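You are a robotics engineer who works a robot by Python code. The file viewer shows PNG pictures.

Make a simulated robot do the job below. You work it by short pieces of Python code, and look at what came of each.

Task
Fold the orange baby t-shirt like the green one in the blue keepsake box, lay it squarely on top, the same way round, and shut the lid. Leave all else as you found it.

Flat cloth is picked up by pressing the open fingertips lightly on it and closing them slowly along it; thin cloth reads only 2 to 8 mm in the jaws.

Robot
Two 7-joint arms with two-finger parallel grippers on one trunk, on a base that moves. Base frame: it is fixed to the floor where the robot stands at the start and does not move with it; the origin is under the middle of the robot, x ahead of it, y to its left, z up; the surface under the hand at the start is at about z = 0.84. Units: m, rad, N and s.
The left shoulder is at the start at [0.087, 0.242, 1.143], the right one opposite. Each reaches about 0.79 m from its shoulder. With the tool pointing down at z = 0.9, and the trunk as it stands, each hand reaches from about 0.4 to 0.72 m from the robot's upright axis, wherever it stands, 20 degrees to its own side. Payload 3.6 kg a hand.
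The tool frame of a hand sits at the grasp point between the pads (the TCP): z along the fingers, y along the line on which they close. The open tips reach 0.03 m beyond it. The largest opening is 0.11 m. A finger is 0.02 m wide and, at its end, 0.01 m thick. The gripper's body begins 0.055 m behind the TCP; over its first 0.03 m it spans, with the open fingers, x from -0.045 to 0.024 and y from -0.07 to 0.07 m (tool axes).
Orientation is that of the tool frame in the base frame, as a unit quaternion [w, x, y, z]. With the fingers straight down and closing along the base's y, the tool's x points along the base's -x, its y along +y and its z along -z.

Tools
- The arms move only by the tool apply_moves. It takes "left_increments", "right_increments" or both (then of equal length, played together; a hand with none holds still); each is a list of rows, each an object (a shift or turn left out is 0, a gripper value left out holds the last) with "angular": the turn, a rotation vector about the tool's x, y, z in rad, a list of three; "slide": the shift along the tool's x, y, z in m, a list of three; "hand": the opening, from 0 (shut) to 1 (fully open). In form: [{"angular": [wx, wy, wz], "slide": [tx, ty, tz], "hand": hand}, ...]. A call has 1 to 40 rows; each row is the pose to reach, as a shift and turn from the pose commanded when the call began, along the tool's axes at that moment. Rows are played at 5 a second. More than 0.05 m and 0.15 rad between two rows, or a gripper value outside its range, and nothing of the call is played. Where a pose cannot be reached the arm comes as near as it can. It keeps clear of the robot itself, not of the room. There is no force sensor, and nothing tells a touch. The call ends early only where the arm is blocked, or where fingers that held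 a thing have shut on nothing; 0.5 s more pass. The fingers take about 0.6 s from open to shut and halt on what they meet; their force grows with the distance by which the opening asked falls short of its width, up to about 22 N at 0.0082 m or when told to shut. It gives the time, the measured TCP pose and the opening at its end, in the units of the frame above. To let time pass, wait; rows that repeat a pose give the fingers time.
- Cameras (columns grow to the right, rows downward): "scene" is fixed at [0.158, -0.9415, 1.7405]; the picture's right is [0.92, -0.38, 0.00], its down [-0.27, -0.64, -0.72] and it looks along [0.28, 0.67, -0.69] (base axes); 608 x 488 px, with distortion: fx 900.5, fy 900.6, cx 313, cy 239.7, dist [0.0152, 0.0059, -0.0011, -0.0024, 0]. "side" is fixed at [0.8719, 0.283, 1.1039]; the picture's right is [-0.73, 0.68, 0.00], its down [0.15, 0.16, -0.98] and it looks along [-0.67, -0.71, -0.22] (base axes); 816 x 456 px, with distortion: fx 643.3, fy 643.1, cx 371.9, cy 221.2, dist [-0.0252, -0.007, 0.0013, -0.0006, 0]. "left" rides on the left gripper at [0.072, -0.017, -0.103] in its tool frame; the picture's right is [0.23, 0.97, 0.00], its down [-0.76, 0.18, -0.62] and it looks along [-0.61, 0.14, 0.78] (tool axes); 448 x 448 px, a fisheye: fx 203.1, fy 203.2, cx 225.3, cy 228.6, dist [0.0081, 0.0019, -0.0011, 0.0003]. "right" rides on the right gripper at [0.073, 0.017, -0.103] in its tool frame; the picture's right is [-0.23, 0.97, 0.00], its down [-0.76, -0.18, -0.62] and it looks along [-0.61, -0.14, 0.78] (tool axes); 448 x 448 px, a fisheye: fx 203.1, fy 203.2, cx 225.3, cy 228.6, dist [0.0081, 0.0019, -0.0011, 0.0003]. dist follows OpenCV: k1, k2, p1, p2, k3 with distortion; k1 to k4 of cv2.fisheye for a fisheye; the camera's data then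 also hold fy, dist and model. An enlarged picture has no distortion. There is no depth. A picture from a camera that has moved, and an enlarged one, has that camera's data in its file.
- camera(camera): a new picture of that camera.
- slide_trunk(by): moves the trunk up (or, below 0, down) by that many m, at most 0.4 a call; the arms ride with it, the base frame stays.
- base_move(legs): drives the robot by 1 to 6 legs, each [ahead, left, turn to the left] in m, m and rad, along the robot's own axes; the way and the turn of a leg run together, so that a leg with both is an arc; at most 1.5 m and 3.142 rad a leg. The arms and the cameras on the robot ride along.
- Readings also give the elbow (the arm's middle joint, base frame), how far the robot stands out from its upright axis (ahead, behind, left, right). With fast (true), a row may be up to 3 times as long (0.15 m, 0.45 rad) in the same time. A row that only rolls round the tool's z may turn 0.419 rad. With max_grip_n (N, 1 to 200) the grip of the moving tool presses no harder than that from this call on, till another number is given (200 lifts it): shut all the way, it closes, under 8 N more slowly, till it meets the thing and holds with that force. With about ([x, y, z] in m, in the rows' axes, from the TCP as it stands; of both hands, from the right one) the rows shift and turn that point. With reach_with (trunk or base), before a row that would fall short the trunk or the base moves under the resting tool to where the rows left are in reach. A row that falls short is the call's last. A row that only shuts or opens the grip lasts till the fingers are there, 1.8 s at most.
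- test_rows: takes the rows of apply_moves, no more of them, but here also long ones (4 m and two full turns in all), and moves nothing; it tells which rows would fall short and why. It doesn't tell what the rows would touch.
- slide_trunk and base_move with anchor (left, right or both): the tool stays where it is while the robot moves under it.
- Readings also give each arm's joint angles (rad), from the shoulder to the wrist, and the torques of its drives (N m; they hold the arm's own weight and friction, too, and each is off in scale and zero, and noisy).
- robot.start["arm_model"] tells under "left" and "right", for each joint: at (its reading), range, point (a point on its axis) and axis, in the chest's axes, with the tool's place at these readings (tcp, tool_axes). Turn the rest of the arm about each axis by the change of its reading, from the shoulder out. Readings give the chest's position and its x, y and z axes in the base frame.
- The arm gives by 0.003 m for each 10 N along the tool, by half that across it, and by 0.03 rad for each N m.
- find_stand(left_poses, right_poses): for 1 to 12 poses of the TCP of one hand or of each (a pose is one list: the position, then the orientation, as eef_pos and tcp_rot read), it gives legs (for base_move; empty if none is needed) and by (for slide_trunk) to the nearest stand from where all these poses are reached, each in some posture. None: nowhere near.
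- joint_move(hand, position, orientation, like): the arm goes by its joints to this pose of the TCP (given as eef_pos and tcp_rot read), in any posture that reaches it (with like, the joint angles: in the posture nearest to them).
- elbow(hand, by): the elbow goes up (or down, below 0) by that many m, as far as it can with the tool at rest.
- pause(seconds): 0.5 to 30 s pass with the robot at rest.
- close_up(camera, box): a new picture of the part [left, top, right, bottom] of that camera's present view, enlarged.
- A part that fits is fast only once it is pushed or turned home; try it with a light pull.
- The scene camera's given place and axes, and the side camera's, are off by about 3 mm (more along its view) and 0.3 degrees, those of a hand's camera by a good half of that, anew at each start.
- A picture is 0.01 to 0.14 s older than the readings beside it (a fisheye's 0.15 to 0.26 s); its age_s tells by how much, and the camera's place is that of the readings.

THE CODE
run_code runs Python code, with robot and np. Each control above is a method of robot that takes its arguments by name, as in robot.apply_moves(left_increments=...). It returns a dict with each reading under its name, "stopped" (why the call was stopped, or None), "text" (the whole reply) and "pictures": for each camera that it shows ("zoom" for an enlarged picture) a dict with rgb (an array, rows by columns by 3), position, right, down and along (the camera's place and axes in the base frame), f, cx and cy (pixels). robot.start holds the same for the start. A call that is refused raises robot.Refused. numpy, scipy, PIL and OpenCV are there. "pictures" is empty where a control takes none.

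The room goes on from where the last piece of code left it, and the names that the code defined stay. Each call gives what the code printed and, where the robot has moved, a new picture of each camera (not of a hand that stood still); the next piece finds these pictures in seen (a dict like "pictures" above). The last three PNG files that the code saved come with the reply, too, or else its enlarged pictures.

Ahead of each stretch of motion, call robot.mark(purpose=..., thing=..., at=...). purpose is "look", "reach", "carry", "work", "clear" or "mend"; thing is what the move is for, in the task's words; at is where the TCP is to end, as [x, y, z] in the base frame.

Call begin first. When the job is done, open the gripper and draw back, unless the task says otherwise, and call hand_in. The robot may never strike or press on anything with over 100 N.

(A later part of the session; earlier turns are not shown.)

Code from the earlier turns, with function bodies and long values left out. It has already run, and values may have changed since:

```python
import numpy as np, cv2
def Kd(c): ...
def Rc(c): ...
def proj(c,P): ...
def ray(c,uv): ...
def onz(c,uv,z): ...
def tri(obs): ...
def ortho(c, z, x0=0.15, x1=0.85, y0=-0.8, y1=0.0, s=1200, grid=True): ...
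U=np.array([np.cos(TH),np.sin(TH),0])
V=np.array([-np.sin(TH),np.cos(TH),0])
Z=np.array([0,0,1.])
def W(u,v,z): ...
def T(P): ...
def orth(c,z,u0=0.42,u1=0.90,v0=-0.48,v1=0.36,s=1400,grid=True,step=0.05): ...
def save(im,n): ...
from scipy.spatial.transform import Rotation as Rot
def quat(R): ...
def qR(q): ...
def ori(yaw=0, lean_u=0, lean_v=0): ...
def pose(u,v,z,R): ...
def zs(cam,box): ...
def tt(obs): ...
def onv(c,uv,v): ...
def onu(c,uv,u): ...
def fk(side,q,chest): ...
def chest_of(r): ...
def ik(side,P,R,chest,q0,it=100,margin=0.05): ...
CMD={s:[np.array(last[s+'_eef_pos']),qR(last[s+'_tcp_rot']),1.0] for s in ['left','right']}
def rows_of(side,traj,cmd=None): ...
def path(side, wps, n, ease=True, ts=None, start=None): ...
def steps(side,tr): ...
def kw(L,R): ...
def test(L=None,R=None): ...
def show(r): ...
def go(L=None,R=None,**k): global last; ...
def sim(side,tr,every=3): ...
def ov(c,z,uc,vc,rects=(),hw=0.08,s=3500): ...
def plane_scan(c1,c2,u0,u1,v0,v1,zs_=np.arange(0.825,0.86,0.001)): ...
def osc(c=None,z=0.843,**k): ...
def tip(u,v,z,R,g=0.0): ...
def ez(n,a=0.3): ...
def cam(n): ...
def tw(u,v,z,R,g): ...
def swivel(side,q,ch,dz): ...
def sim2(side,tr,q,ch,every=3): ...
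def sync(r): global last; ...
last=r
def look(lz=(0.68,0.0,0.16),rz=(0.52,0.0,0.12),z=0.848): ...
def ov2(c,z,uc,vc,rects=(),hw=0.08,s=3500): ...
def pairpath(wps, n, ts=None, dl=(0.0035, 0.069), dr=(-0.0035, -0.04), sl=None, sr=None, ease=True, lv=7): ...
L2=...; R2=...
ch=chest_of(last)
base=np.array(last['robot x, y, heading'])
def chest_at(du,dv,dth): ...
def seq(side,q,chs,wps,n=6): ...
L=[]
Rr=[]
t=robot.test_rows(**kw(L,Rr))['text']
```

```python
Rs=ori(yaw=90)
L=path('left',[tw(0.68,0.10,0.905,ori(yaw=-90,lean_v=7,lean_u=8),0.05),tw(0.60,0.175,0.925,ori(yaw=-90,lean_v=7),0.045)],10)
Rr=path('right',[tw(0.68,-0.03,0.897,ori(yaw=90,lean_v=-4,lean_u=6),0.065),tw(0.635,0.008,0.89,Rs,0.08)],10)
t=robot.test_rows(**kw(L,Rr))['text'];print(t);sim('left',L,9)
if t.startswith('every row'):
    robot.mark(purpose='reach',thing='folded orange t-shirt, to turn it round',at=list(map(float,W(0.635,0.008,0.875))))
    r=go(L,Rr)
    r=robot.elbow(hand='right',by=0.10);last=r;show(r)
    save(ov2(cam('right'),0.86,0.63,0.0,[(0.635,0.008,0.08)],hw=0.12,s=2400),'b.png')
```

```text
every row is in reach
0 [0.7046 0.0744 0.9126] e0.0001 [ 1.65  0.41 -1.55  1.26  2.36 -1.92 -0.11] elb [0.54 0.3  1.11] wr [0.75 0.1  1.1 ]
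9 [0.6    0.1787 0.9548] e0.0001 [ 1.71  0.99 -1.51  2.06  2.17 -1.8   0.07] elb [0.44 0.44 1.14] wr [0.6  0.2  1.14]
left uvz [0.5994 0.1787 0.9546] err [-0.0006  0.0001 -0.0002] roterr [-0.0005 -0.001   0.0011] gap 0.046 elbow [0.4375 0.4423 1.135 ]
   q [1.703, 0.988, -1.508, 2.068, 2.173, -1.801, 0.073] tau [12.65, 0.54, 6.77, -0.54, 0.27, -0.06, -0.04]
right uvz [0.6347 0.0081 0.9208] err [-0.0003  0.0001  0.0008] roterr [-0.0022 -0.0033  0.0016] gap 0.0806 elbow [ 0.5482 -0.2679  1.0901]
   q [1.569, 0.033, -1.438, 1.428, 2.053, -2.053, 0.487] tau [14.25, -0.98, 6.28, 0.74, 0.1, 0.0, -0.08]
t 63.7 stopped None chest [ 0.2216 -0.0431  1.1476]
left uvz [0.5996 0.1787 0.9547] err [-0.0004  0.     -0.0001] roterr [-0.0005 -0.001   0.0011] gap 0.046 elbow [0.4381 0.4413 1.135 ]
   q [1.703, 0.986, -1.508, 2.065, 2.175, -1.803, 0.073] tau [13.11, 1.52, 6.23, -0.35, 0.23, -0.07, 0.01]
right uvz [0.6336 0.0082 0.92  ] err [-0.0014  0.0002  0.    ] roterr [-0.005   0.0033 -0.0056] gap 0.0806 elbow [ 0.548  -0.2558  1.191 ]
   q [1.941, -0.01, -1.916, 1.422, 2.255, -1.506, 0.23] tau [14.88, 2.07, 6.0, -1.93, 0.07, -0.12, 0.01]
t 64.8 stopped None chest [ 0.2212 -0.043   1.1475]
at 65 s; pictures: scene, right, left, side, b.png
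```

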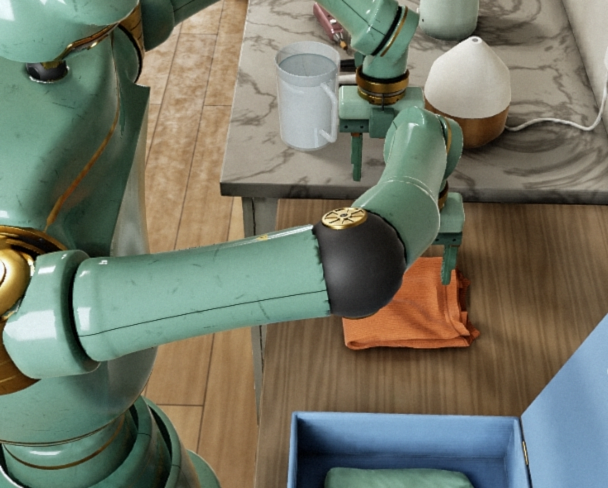

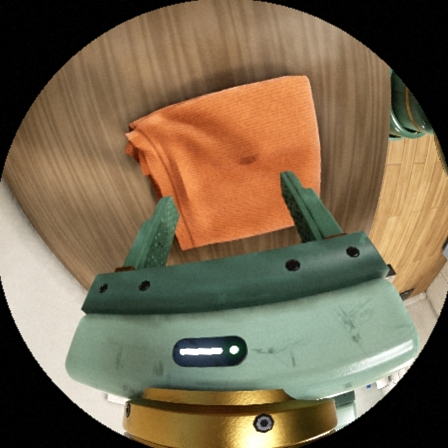

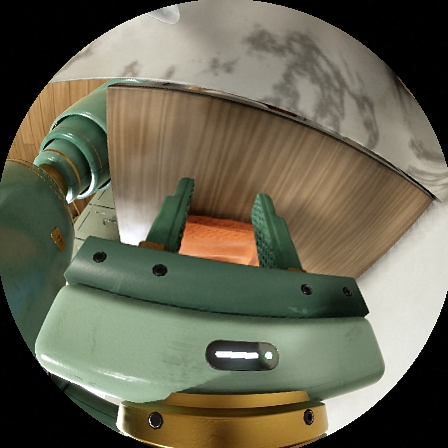

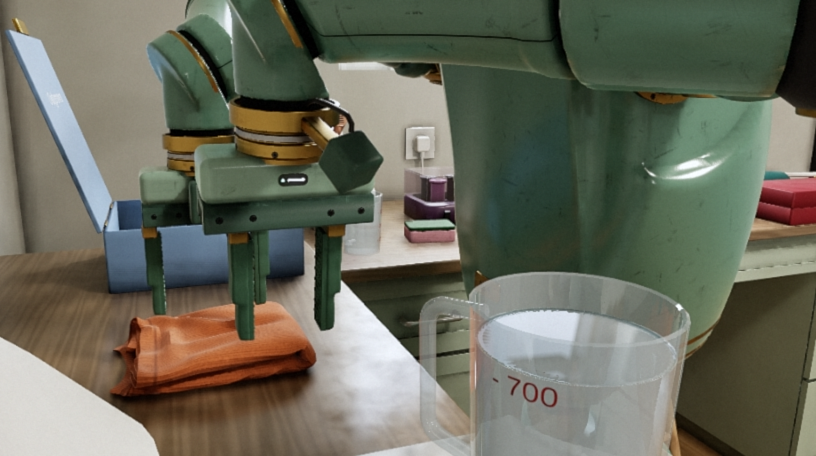

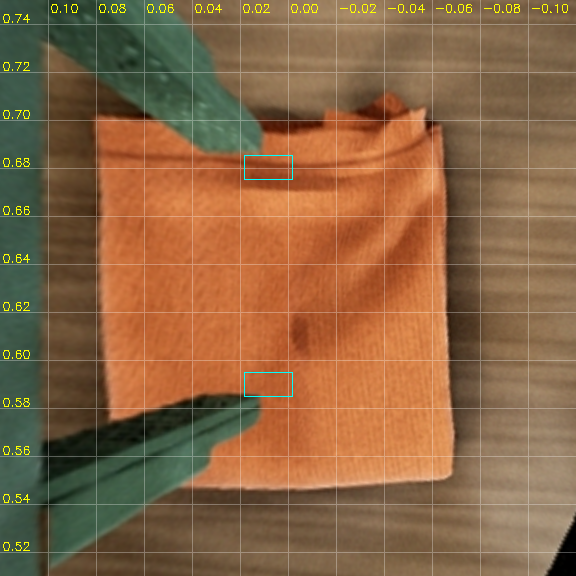

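```python
SC=(0.628,0.008)
Rr=path('right',[tw(SC[0],SC[1],0.862,Rs,0.08),tw(SC[0],SC[1],0.8445,Rs,0.08)],8,ts=[0.5,1])
robot.mark(purpose='work',thing='folded orange t-shirt, turned half round on the table',at=list(map(float,W(SC[0],SC[1],0.8745))))
Rr+=[tip(SC[0],SC[1],0.8445,ori(yaw=90+40*s),0.08) for s in ez(8,0.5)]
r=go(None,Rr)
save(ov2(cam('right'),0.86,0.63,0.0,hw=0.14,s=2400),'b.png')
save(zs('side',[60,240,400,440])['rgb'],'c.png')
save(zs('scene',[300,220,520,400])['rgb'],'a.png')
```

```text
left uvz [0.5997 0.1786 0.9549] err [-0.0003 -0.      0.0001] roterr [-0.0005 -0.001   0.0011] gap 0.046 elbow [0.4374 0.4421 1.1361]
   q [1.703, 0.986, -1.508, 2.065, 2.173, -1.803, 0.073] tau [12.73, 1.48, 6.04, -0.41, 0.12, -0.01, 0.0]
right uvz [0.6269 0.0083 0.8767] err [-0.0011  0.0003  0.0022] roterr [0.0014 0.0058 0.002 ] gap 0.0804 elbow [ 0.5522 -0.262   1.142 ]
   q [1.773, 0.012, -1.843, 1.428, 2.089, -1.55, -0.415] tau [12.54, -0.03, 4.97, -1.18, -0.18, -0.31, -0.09]
t 68.5 stopped None chest [ 0.2213 -0.0431  1.1478]
at 68 s; pictures: scene, right, side, b.png, c.png, a.png
```

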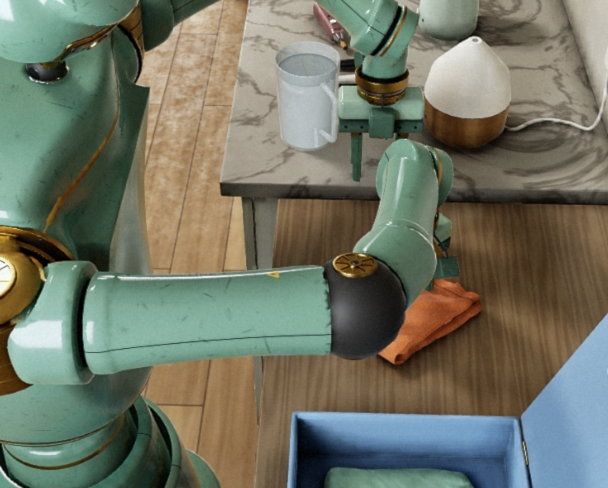

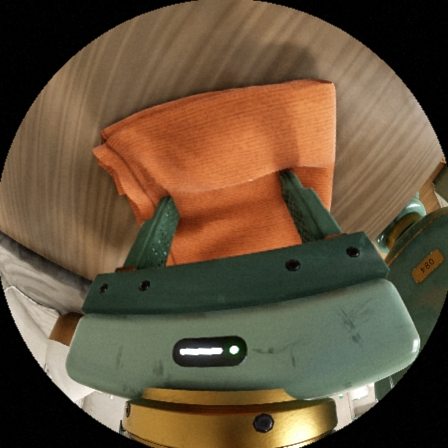

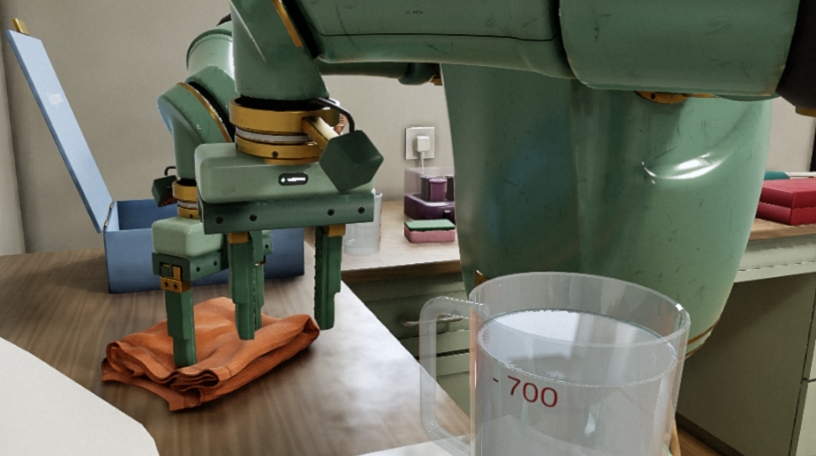

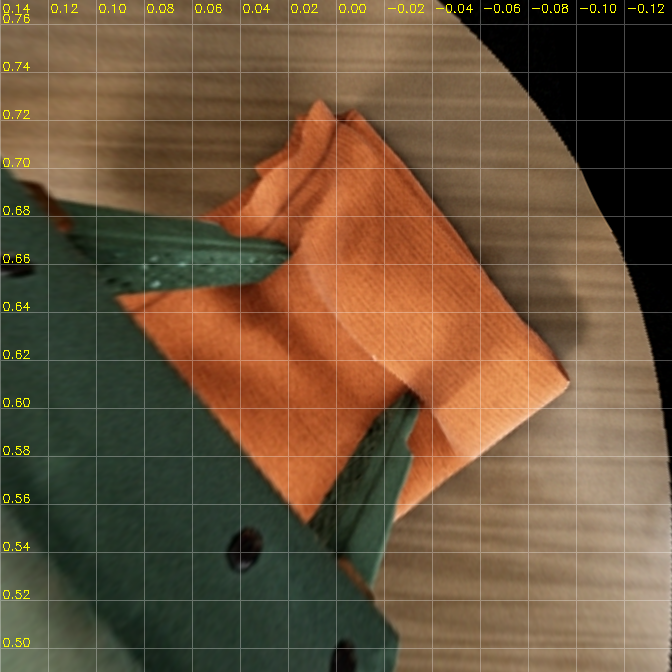

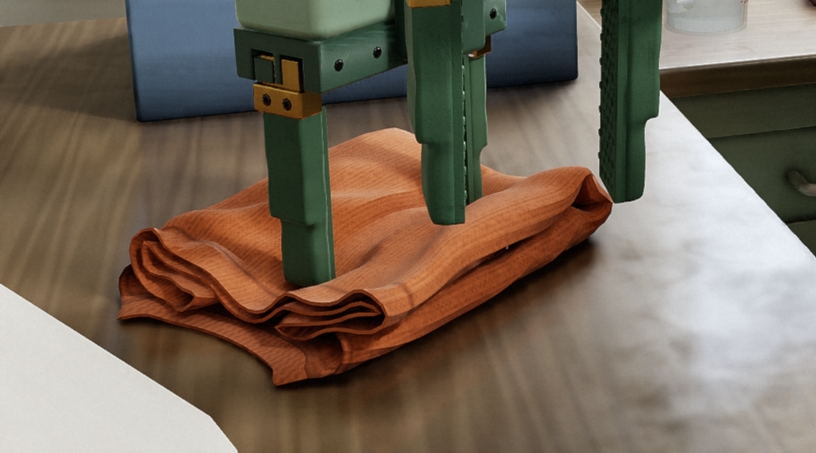

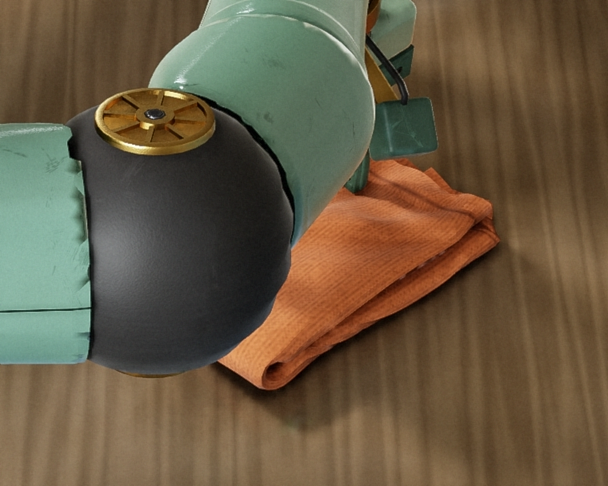

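```python
Rr=[tip(SC[0],SC[1],0.845,ori(yaw=130+140*s),0.08) for s in ez(22,0.6)]
Rr+=[tip(SC[0],SC[1],z,ori(yaw=270),0.08) for z in (0.852,0.866,0.882,0.892)]
t=robot.test_rows(**kw(None,Rr))['text'];print(t,steps('right',Rr))
if t.startswith('every row'):
    r=go(None,Rr)
    save(ov2(cam('right'),0.86,0.63,0.0,hw=0.14,s=2400),'b.png')
    save(zs('side',[60,240,400,440])['rgb'],'c.png')
    save(zs('scene',[300,220,520,400])['rgb'],'a.png')
```

```text
every row is in reach (np.float64(0.016), 0.136)
left uvz [0.6    0.1786 0.9549] err [-0.     -0.      0.0001] roterr [-0.0005 -0.001   0.0011] gap 0.046 elbow [0.4374 0.4421 1.1361]
   q [1.702, 0.986, -1.508, 2.065, 2.173, -1.803, 0.072] tau [12.65, 1.14, 6.4, -0.55, 0.15, -0.06, -0.02]
right uvz [0.6269 0.0078 0.9229] err [-0.0011 -0.0002  0.0009] roterr [-0.0039 -0.0023  0.0005] gap 0.0796 elbow [ 0.5506 -0.2712  1.1039]
   q [1.621, 0.045, -1.503, 1.463, 2.075, -1.979, -2.655] tau [14.49, -0.92, 6.23, 0.47, 0.13, -0.05, -0.09]
t 74.1 stopped None chest [ 0.2214 -0.0433  1.1479]
at 74 s; pictures: scene, right, side, b.png, c.png, a.png
```

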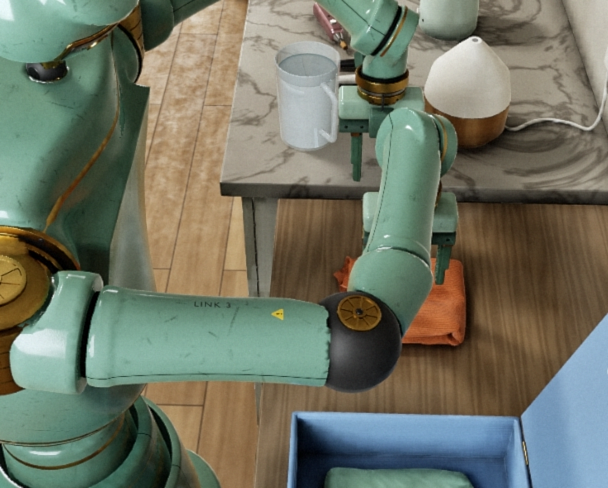

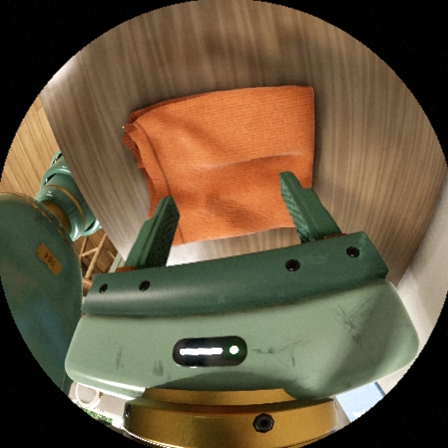

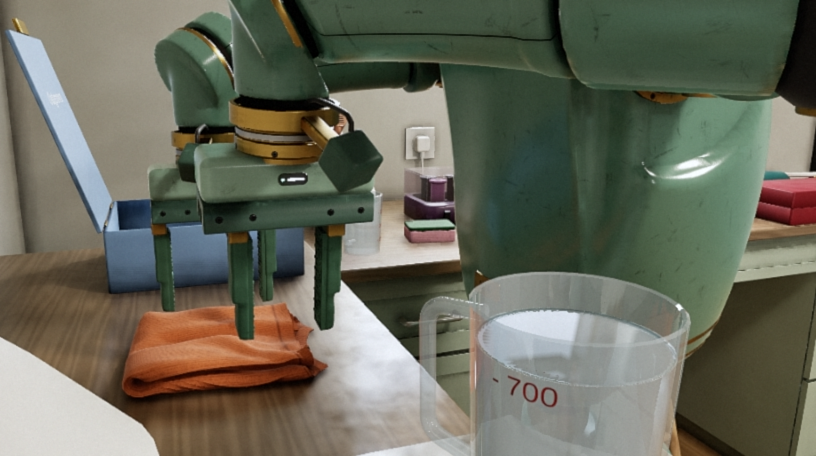

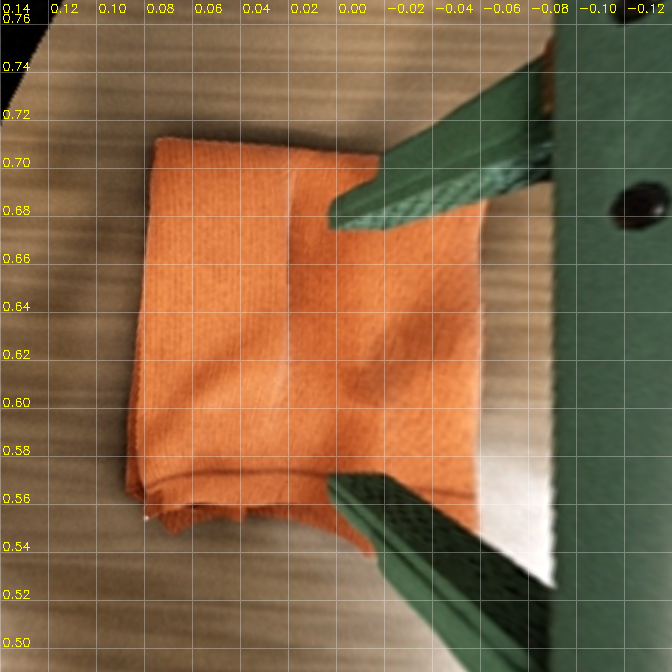

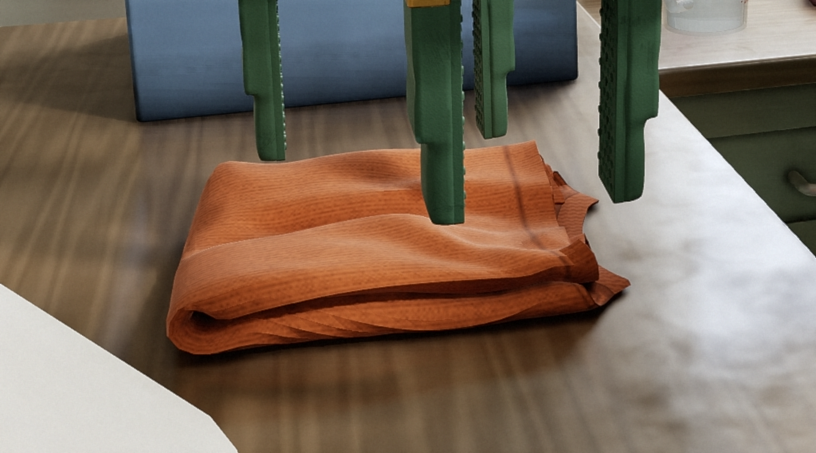

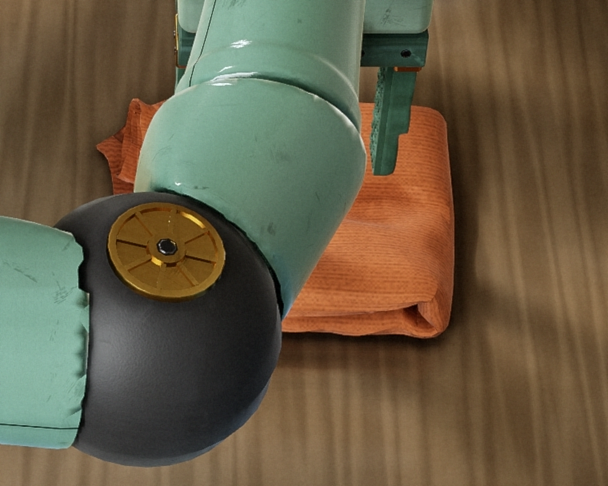

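```python
RLg=ori(yaw=-90,lean_v=7);RRg=ori(yaw=90,lean_v=-7)
Rr=[]
n=26
for s in ez(n,0.72):
    Rr.append(tip(0.628+(0.556-0.628)*s,0.008+(-0.04-0.008)*s,0.892,ori(yaw=270-180*s,lean_v=-7*s),0.08-0.032*s))
L=[tuple(CMD['left'])]*10+path('left',[tw(0.575,0.11,0.905,RLg,0.048),tw(0.560,0.068,0.892,RLg,0.048)],16)
t=robot.test_rows(**kw(L,Rr))['text'];print(t,steps('left',L),steps('right',Rr))
sim('left',L,30);sim('right',Rr,30)
if t.startswith('every row') and steps('right',Rr)[1]<0.15:
    robot.mark(purpose='reach',thing='shoulder corners of the folded orange t-shirt',at=list(map(float,W(0.556,0.014,0.872))))
    r=go(L,Rr)
    save(np.hstack([ov2(cam('left'),0.842,0.58,0.04,[(0.56,0.068,0.048)]),ov2(cam('right'),0.842,0.58,-0.01,[(0.556,-0.04,0.048)])]),'a.png')
    save(zs('side',[100,270,380,420])['rgb'],'c.png')
    save(osc(cam('scene'),0.842),'b.png')
```

```text
every row is in reach (np.float64(0.0103), 0.0) (np.float64(0.0039), 0.14)
0 [0.6    0.1787 0.9548] e0.0000 [ 1.7   0.98 -1.51  2.06  2.17 -1.8   0.07] elb [0.44 0.44 1.14] wr [0.6  0.2  1.14]
25 [0.56   0.0717 0.9218] e0.0000 [ 1.66  0.7  -1.58  2.15  2.01 -1.72  0.41] elb [0.5  0.38 1.12] wr [0.56 0.09 1.11]
0 [0.6259 0.0065 0.922 ] e0.0001 [ 1.63  0.05 -1.51  1.47  2.08 -1.96 -2.58] elb [ 0.55 -0.27  1.11] wr [0.63 0.01 1.11]
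25 [ 0.556  -0.0437  0.9218] e0.0001 [ 2.01  0.25 -1.95  1.95  2.04 -1.26  0.41] elb [ 0.54 -0.34  1.21] wr [ 0.56 -0.07  1.11]
left uvz [0.56   0.0718 0.9222] err [-0.      0.0001  0.0004] roterr [-0.0005 -0.001   0.0011] gap 0.0489 elbow [0.4964 0.3772 1.12  ]
   q [1.663, 0.705, -1.583, 2.155, 2.009, -1.714, 0.407] tau [13.05, 1.68, 5.76, -0.44, 0.17, 0.02, -0.04]
right uvz [ 0.5555 -0.0438  0.9224] err [-0.0005 -0.0001  0.0006] roterr [ 0.0011 -0.0018  0.0009] gap 0.0485 elbow [ 0.5407 -0.3358  1.217 ]
   q [2.03, 0.246, -1.96, 1.955, 2.047, -1.244, 0.401] tau [12.32, 0.19, 5.79, -1.92, 0.13, 0.05, 0.01]
t 79.8 stopped None chest [ 0.2215 -0.0434  1.1477]
at 80 s; pictures: scene, right, left, side, a.png, c.png, b.png
```

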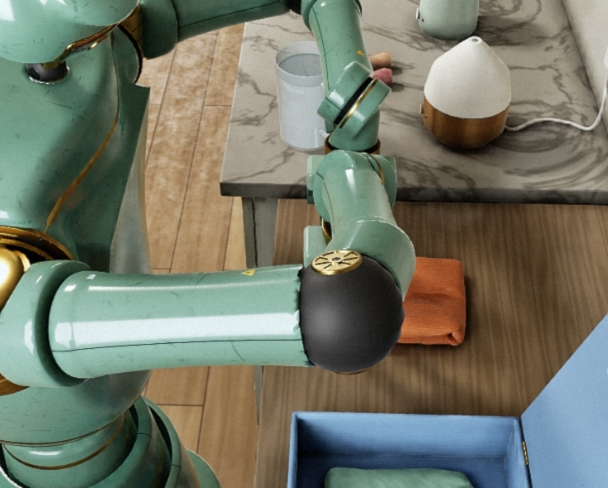

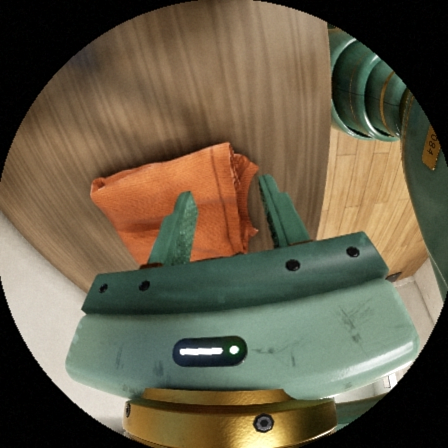

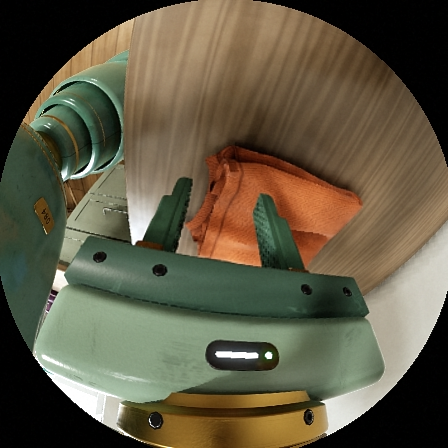

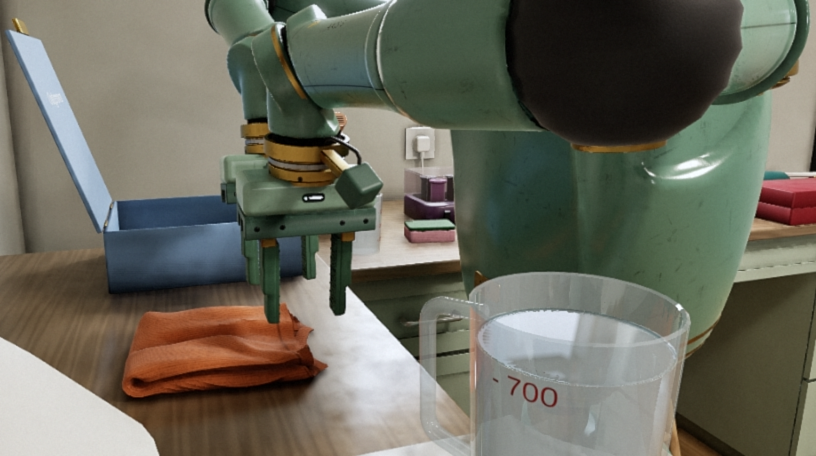

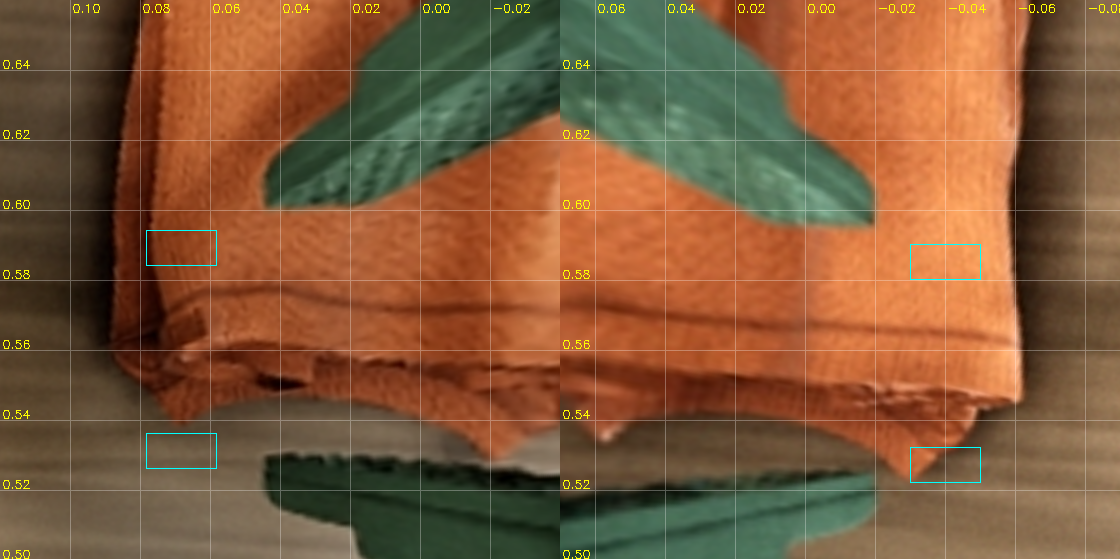

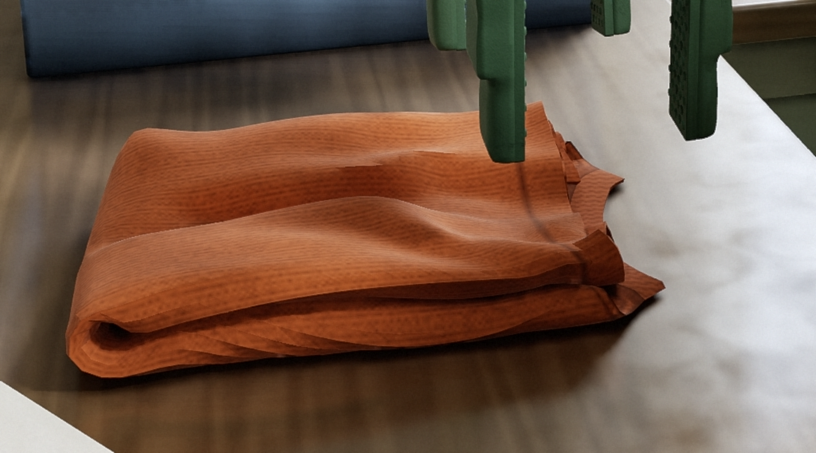

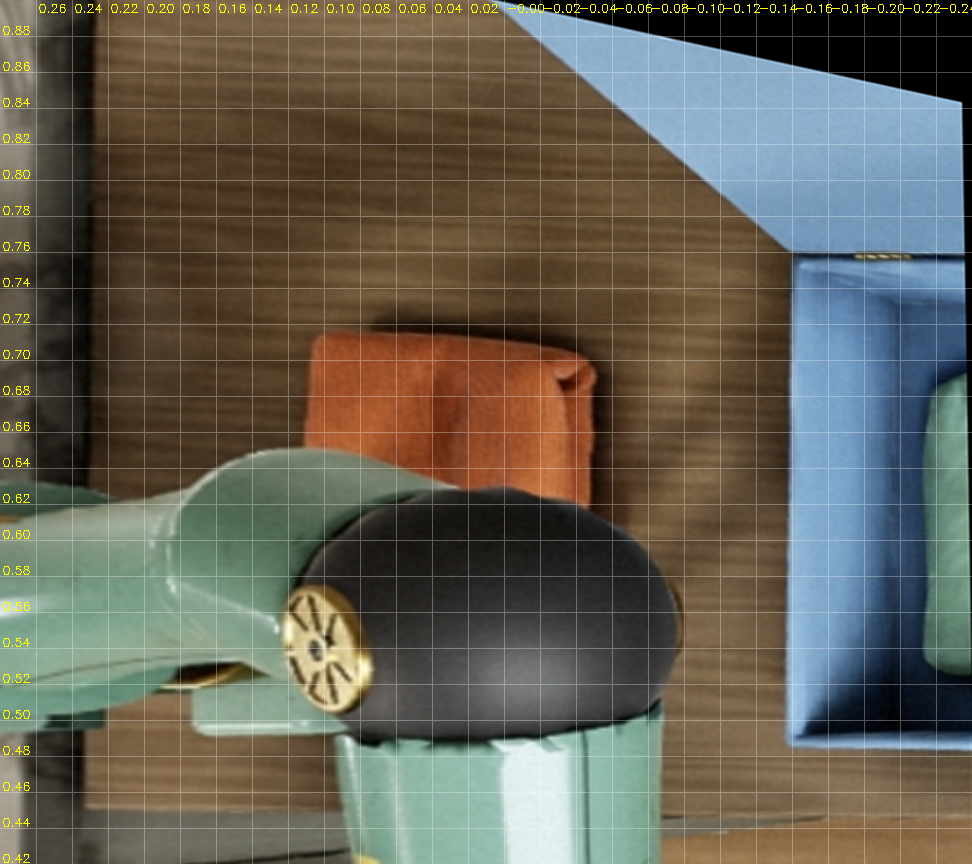

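```python
def RL(lu,yaw=0,lv=7): return ori(yaw=-90+yaw,lean_v=lv,lean_u=lu)
def RR(lu,yaw=0,lv=7): return ori(yaw=90+yaw,lean_v=-lv,lean_u=lu)
LA=path('left',[tw(0.561,0.070,0.864,RL(-6.5,-3),0.048),tw(0.562,0.070,0.8432,RL(-6.5,-3),0.048)],8,ts=[0.55,1])
RA=path('right',[tw(0.548,-0.037,0.864,RR(-6.5,-3),0.048),tw(0.547,-0.037,0.8435,RR(-6.5,-3),0.048)],8,ts=[0.55,1])
for s in np.arange(1,12)/11:
    g=0.048*(1-s);lu=-6.5-5.5*min(1,s*1.3)
    LA.append(tip(0.562+0.019*min(1,s*1.2),0.070,0.8422+0.001*s,RL(lu,-3),g))
    RA.append(tip(0.547+0.019*min(1,s*1.2),-0.037,0.8425+0.001*s,RR(lu,-3),g))
LA+= [LA[-1]];RA+=[RA[-1]]
t=robot.test_rows(**kw(LA,RA))['text'];print(t);sim('left',LA,30)
```

```text
every row is in reach
0 [0.5595 0.072  0.9183] e0.0001 [ 1.65  0.71 -1.59  2.16  1.98 -1.71  0.41] elb [0.5  0.38 1.12] wr [0.56 0.1  1.11]
19 [0.5748 0.0736 0.8723] e0.0001 [ 1.51  0.72 -1.62  2.21  1.59 -1.65  0.42] elb [0.49 0.38 1.08] wr [0.54 0.1  1.06]
at 80 s; pictures: scene, side
```

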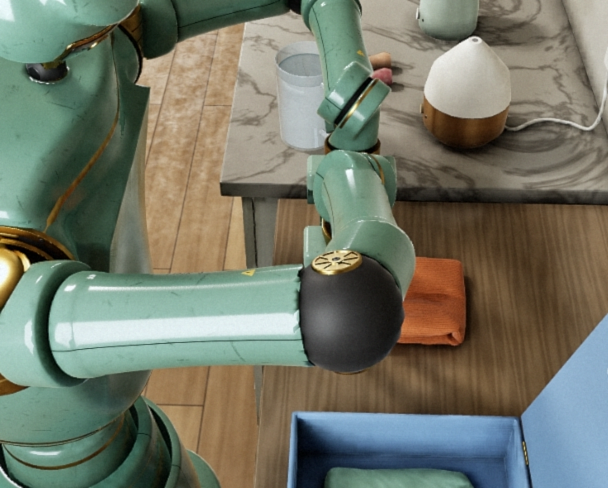

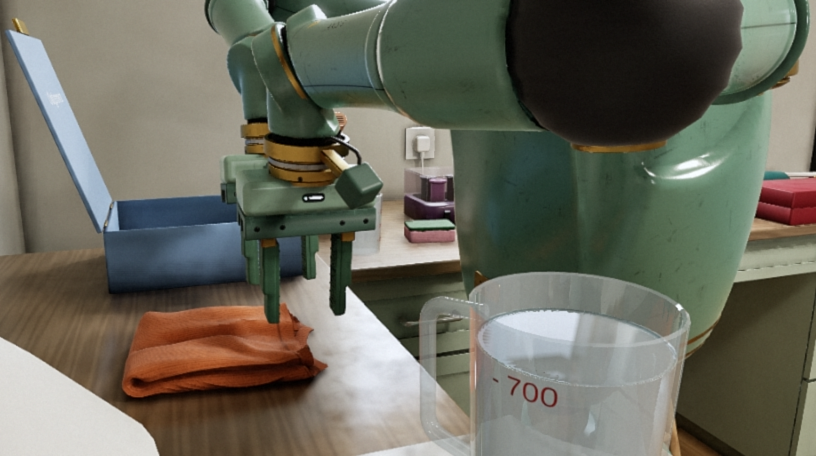

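```python
r=go(LA[:8],RA[:8])
save(np.hstack([zs('left',[150,120,330,280])['rgb'],zs('right',[130,120,310,280])['rgb']]),'b.png')
save(zs('side',[220,290,380,400])['rgb'],'c.png')
```

```text
left uvz [0.5587 0.0738 0.8729] err [0.0001 0.0002 0.0001] roterr [-0.0005  0.0033  0.0005] gap 0.0489 elbow [0.4873 0.3811 1.0859]
   q [1.518, 0.719, -1.621, 2.199, 1.698, -1.651, 0.389] tau [12.58, 1.68, 5.26, 0.94, 0.07, -0.12, 0.01]
right uvz [ 0.5425 -0.0406  0.8745] err [-0.0011  0.      0.0014] roterr [0.003  0.002  0.0032] gap 0.0485 elbow [ 0.5457 -0.3171  1.2011]
   q [1.976, 0.18, -2.072, 2.023, 1.723, -1.141, 0.667] tau [12.05, 0.71, 5.0, -0.6, 0.02, 0.01, 0.01]
t 81.7 stopped None chest [ 0.2206 -0.0433  1.1501]
at 82 s; pictures: scene, right, left, side, b.png, c.png
```

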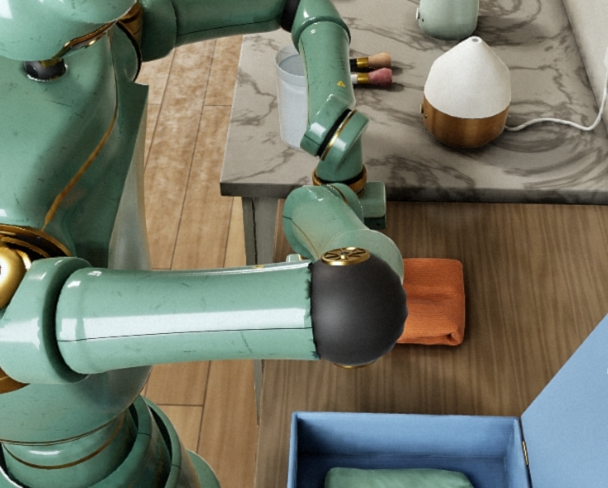

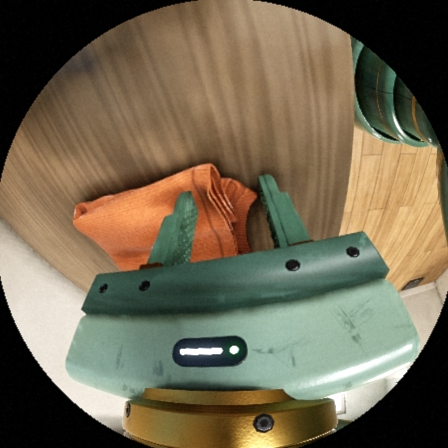

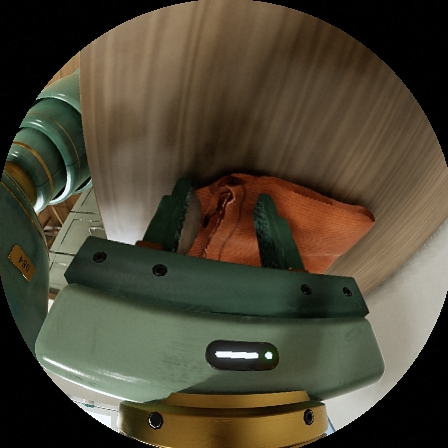

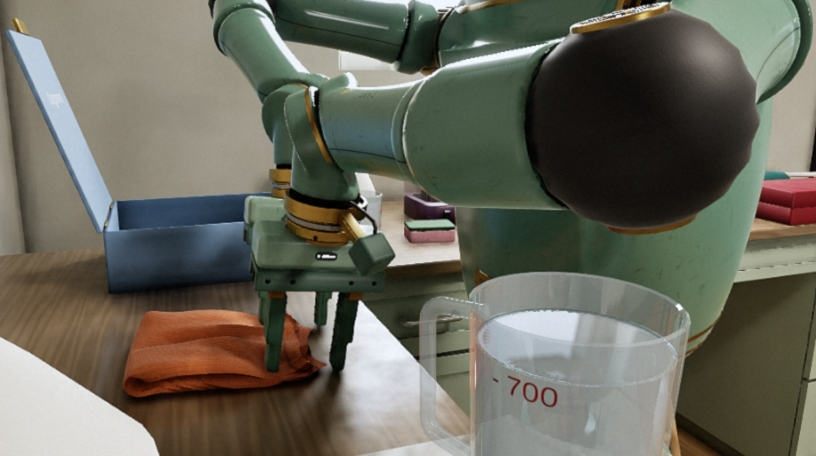

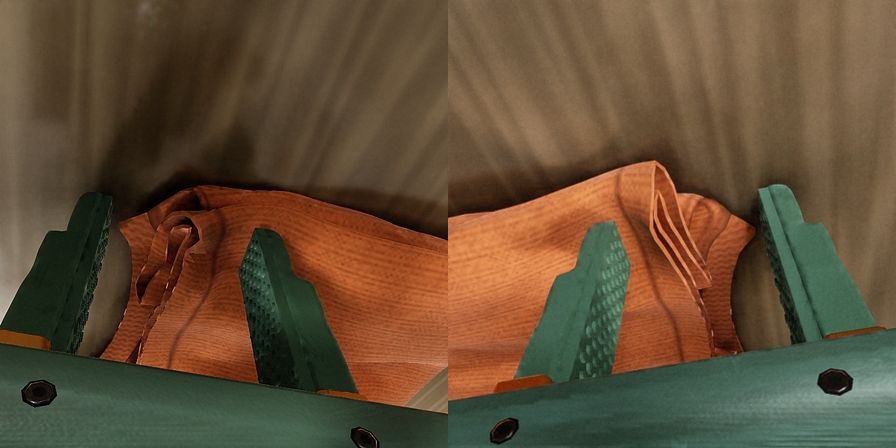

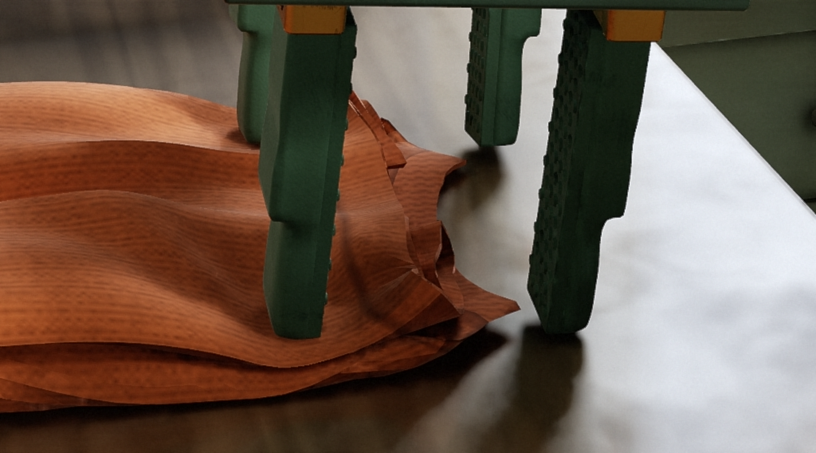

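```python
LB=[(p-0.0008*Z,R,h) for p,R,h in LA[8:]]
r=go(LB,RA[8:])
save(np.hstack([zs('left',[150,120,330,280])['rgb'],zs('right',[130,120,310,280])['rgb']]),'b.png')
save(zs('side',[200,290,380,410])['rgb'],'c.png')
```

```text
left uvz [0.5738 0.0727 0.874 ] err [-0.001  -0.0009  0.0025] roterr [ 0.002  -0.0029 -0.0022] gap 0.0063 elbow [0.4875 0.3797 1.083 ]
   q [1.51, 0.714, -1.621, 2.204, 1.587, -1.653, 0.417] tau [11.0, 2.24, 3.73, 0.2, 0.05, -0.31, -0.03]
right uvz [ 0.5585 -0.0408  0.8748] err [-0.0012 -0.0002  0.0022] roterr [ 0.0012 -0.0004  0.0014] gap 0.0084 elbow [ 0.5459 -0.3127  1.2049]
   q [1.986, 0.166, -2.091, 2.025, 1.618, -1.157, 0.749] tau [10.93, 0.97, 4.58, -1.17, -0.08, -0.13, -0.04]
t 89.7 stopped None chest [ 0.2199 -0.0438  1.1501]
at 90 s; pictures: scene, right, left, side, b.png, c.png
```

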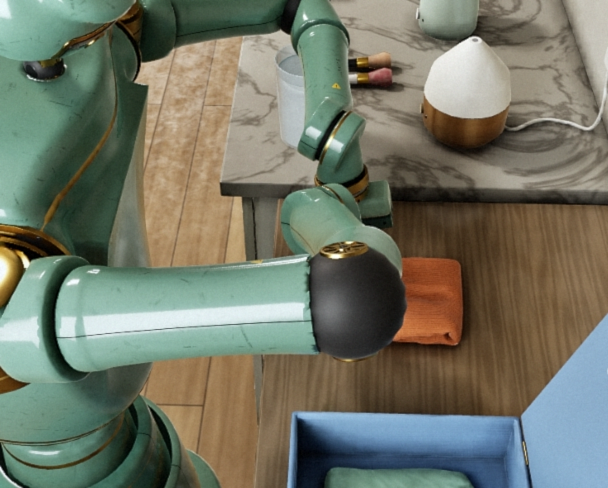

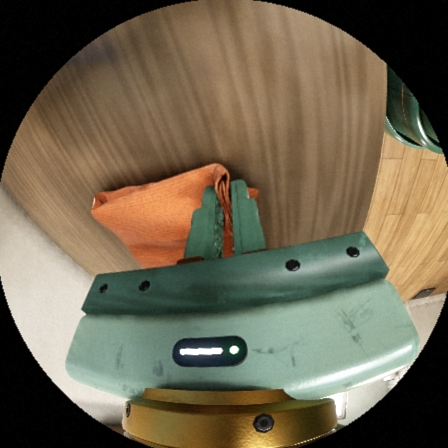

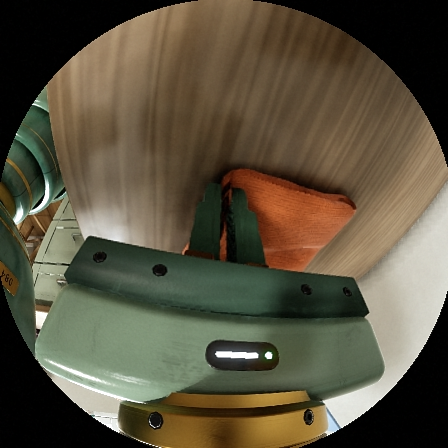

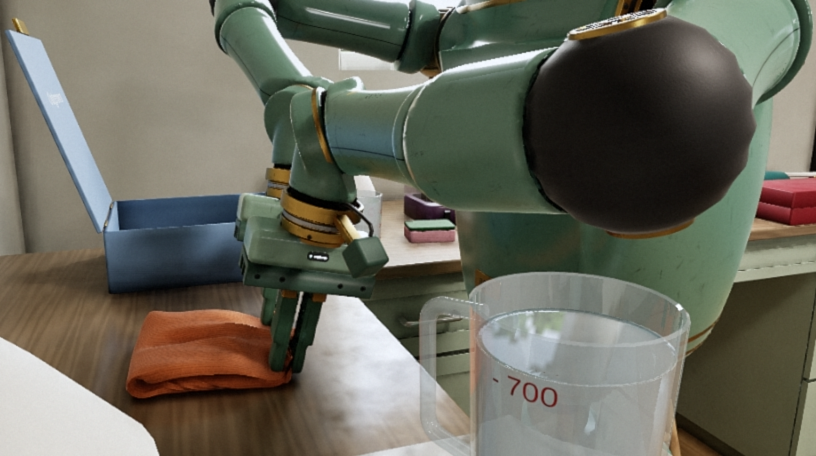

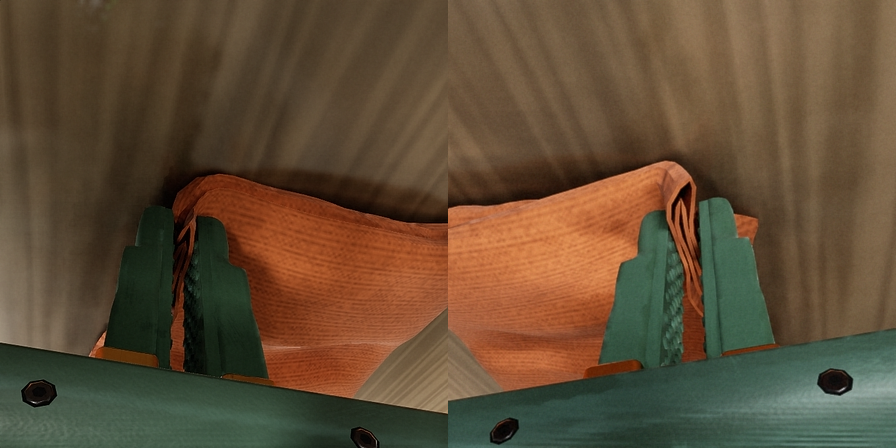

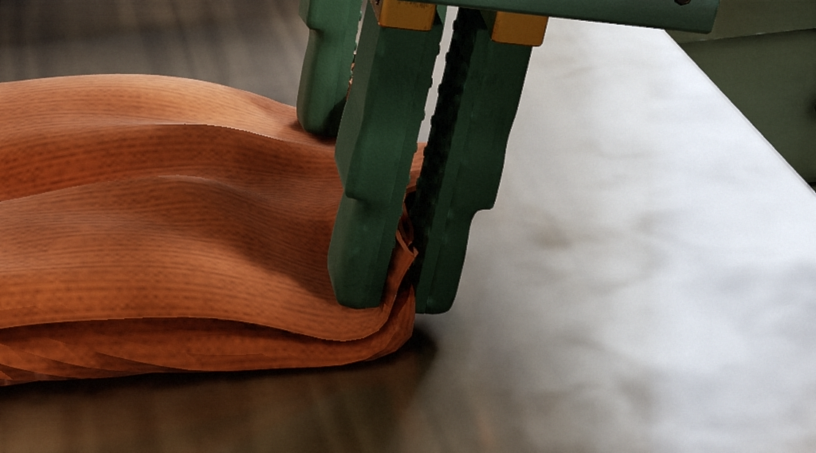

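```python
L=path('left',[tw(0.584,0.070,0.885,RL(-10,-3),0)],6)
Rr=path('right',[tw(0.569,-0.037,0.885,RR(-10,-3),0)],6)
robot.mark(purpose='carry',thing='folded orange t-shirt',at=list(map(float,W(0.66,-0.323,0.92))))
r=go(L,Rr)
save(np.hstack([zs('left',[150,120,330,280])['rgb'],zs('right',[130,120,310,280])['rgb']]),'b.png')
save(zs('side',[120,250,380,410])['rgb'],'c.png')
```

```text
left uvz [0.5788 0.0739 0.914 ] err [ 0.      0.0003 -0.0003] roterr [ 0.0001 -0.0021 -0.0025] gap 0.0059 elbow [0.4917 0.3808 1.111 ]
   q [1.616, 0.719, -1.583, 2.199, 1.775, -1.693, 0.4] tau [12.89, 1.36, 5.68, 0.35, -0.12, -0.05, -0.04]
right uvz [ 0.5633 -0.0405  0.9152] err [-0.0005  0.0001  0.0009] roterr [ 0.0014 -0.0034 -0.002 ] gap 0.0078 elbow [ 0.5391 -0.3221  1.2312]
   q [2.07, 0.199, -2.03, 2.025, 1.792, -1.182, 0.654] tau [11.71, 1.05, 5.06, -1.51, -0.11, -0.09, -0.01]
t 91.4 stopped None chest [ 0.2207 -0.0433  1.1502]
at 91 s; pictures: scene, right, left, side, b.png, c.png
```

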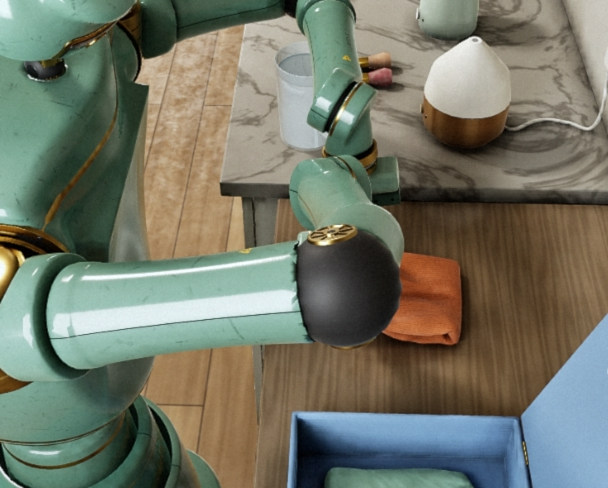

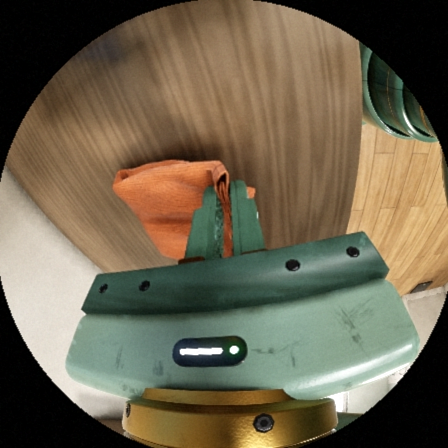

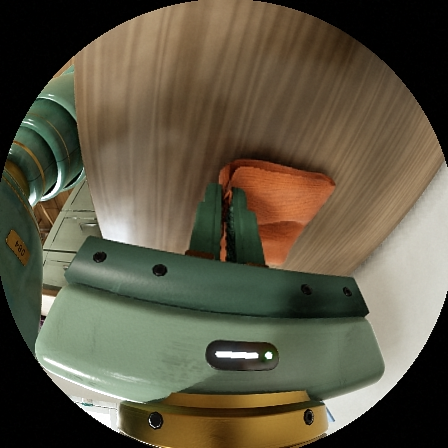

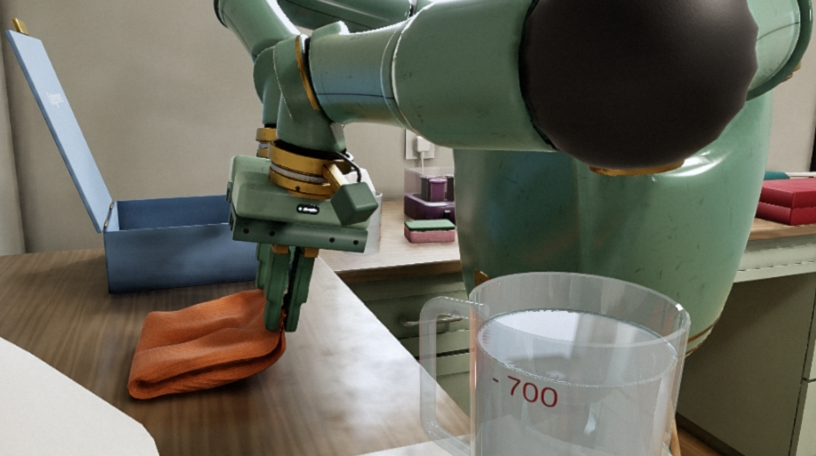

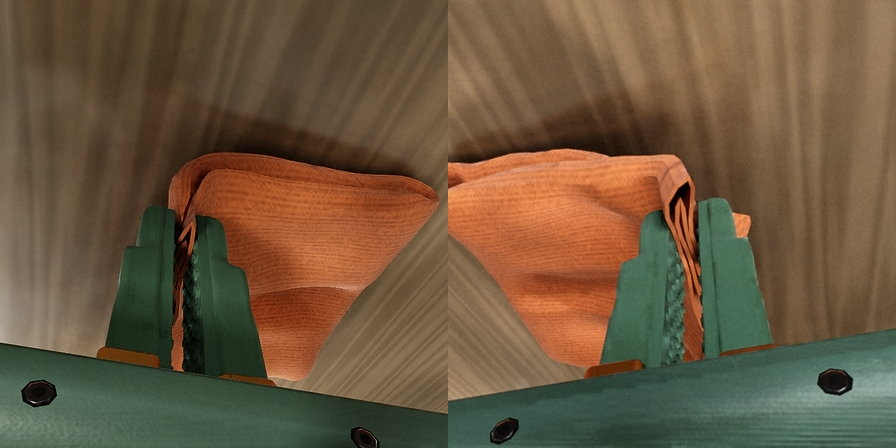

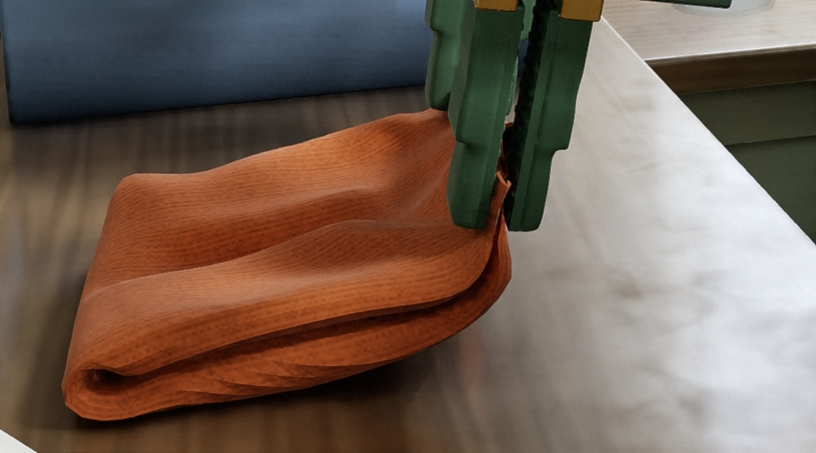

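```python
L=path('left',[tw(0.603,0.068,0.96,RL(-5,-2),0),tw(0.600,0.060,1.03,RL(-1,-1),0),tw(0.585,0.047,1.085,RL(0),0)],16)
Rr=path('right',[tw(0.592,-0.039,0.96,RR(-5,-2),0),tw(0.594,-0.048,1.03,RR(-1,-1),0),tw(0.581,-0.061,1.085,RR(0),0)],16)
t=robot.test_rows(**kw(L,Rr))['text'];print(t)
if t.startswith('every row'):
    r=go(L,Rr)
    save(np.hstack([zs('left',[150,120,330,280])['rgb'],zs('right',[130,120,310,280])['rgb']]),'b.png')
    save(zs('side',[100,0,400,280])['rgb'],'c.png')
    save(zs('scene',[250,100,500,330])['rgb'],'a.png')
```

```text
every row is in reach
left uvz [0.5855 0.0508 1.1142] err [ 0.0005  0.0001 -0.0006] roterr [ 0.0027  0.0039 -0.0009] gap 0.0057 elbow [0.4965 0.3446 1.251 ]
   q [2.136, 0.581, -1.517, 1.89, 2.623, -1.948, 0.415] tau [13.29, 0.89, 6.09, -2.66, 0.22, -0.05, -0.06]
right uvz [ 0.5808 -0.0643  1.1154] err [-0.0002  0.0004  0.0006] roterr [-0.0028 -0.0042  0.0035] gap 0.0078 elbow [ 0.4922 -0.3622  1.3149]
   q [2.361, 0.339, -1.773, 1.775, 2.646, -1.632, 0.26] tau [12.79, 0.9, 4.99, -3.1, 0.09, 0.14, -0.02]
t 95.1 stopped None chest [ 0.2208 -0.0433  1.1502]
at 96 s; pictures: scene, right, left, side, b.png, c.png, a.png
```

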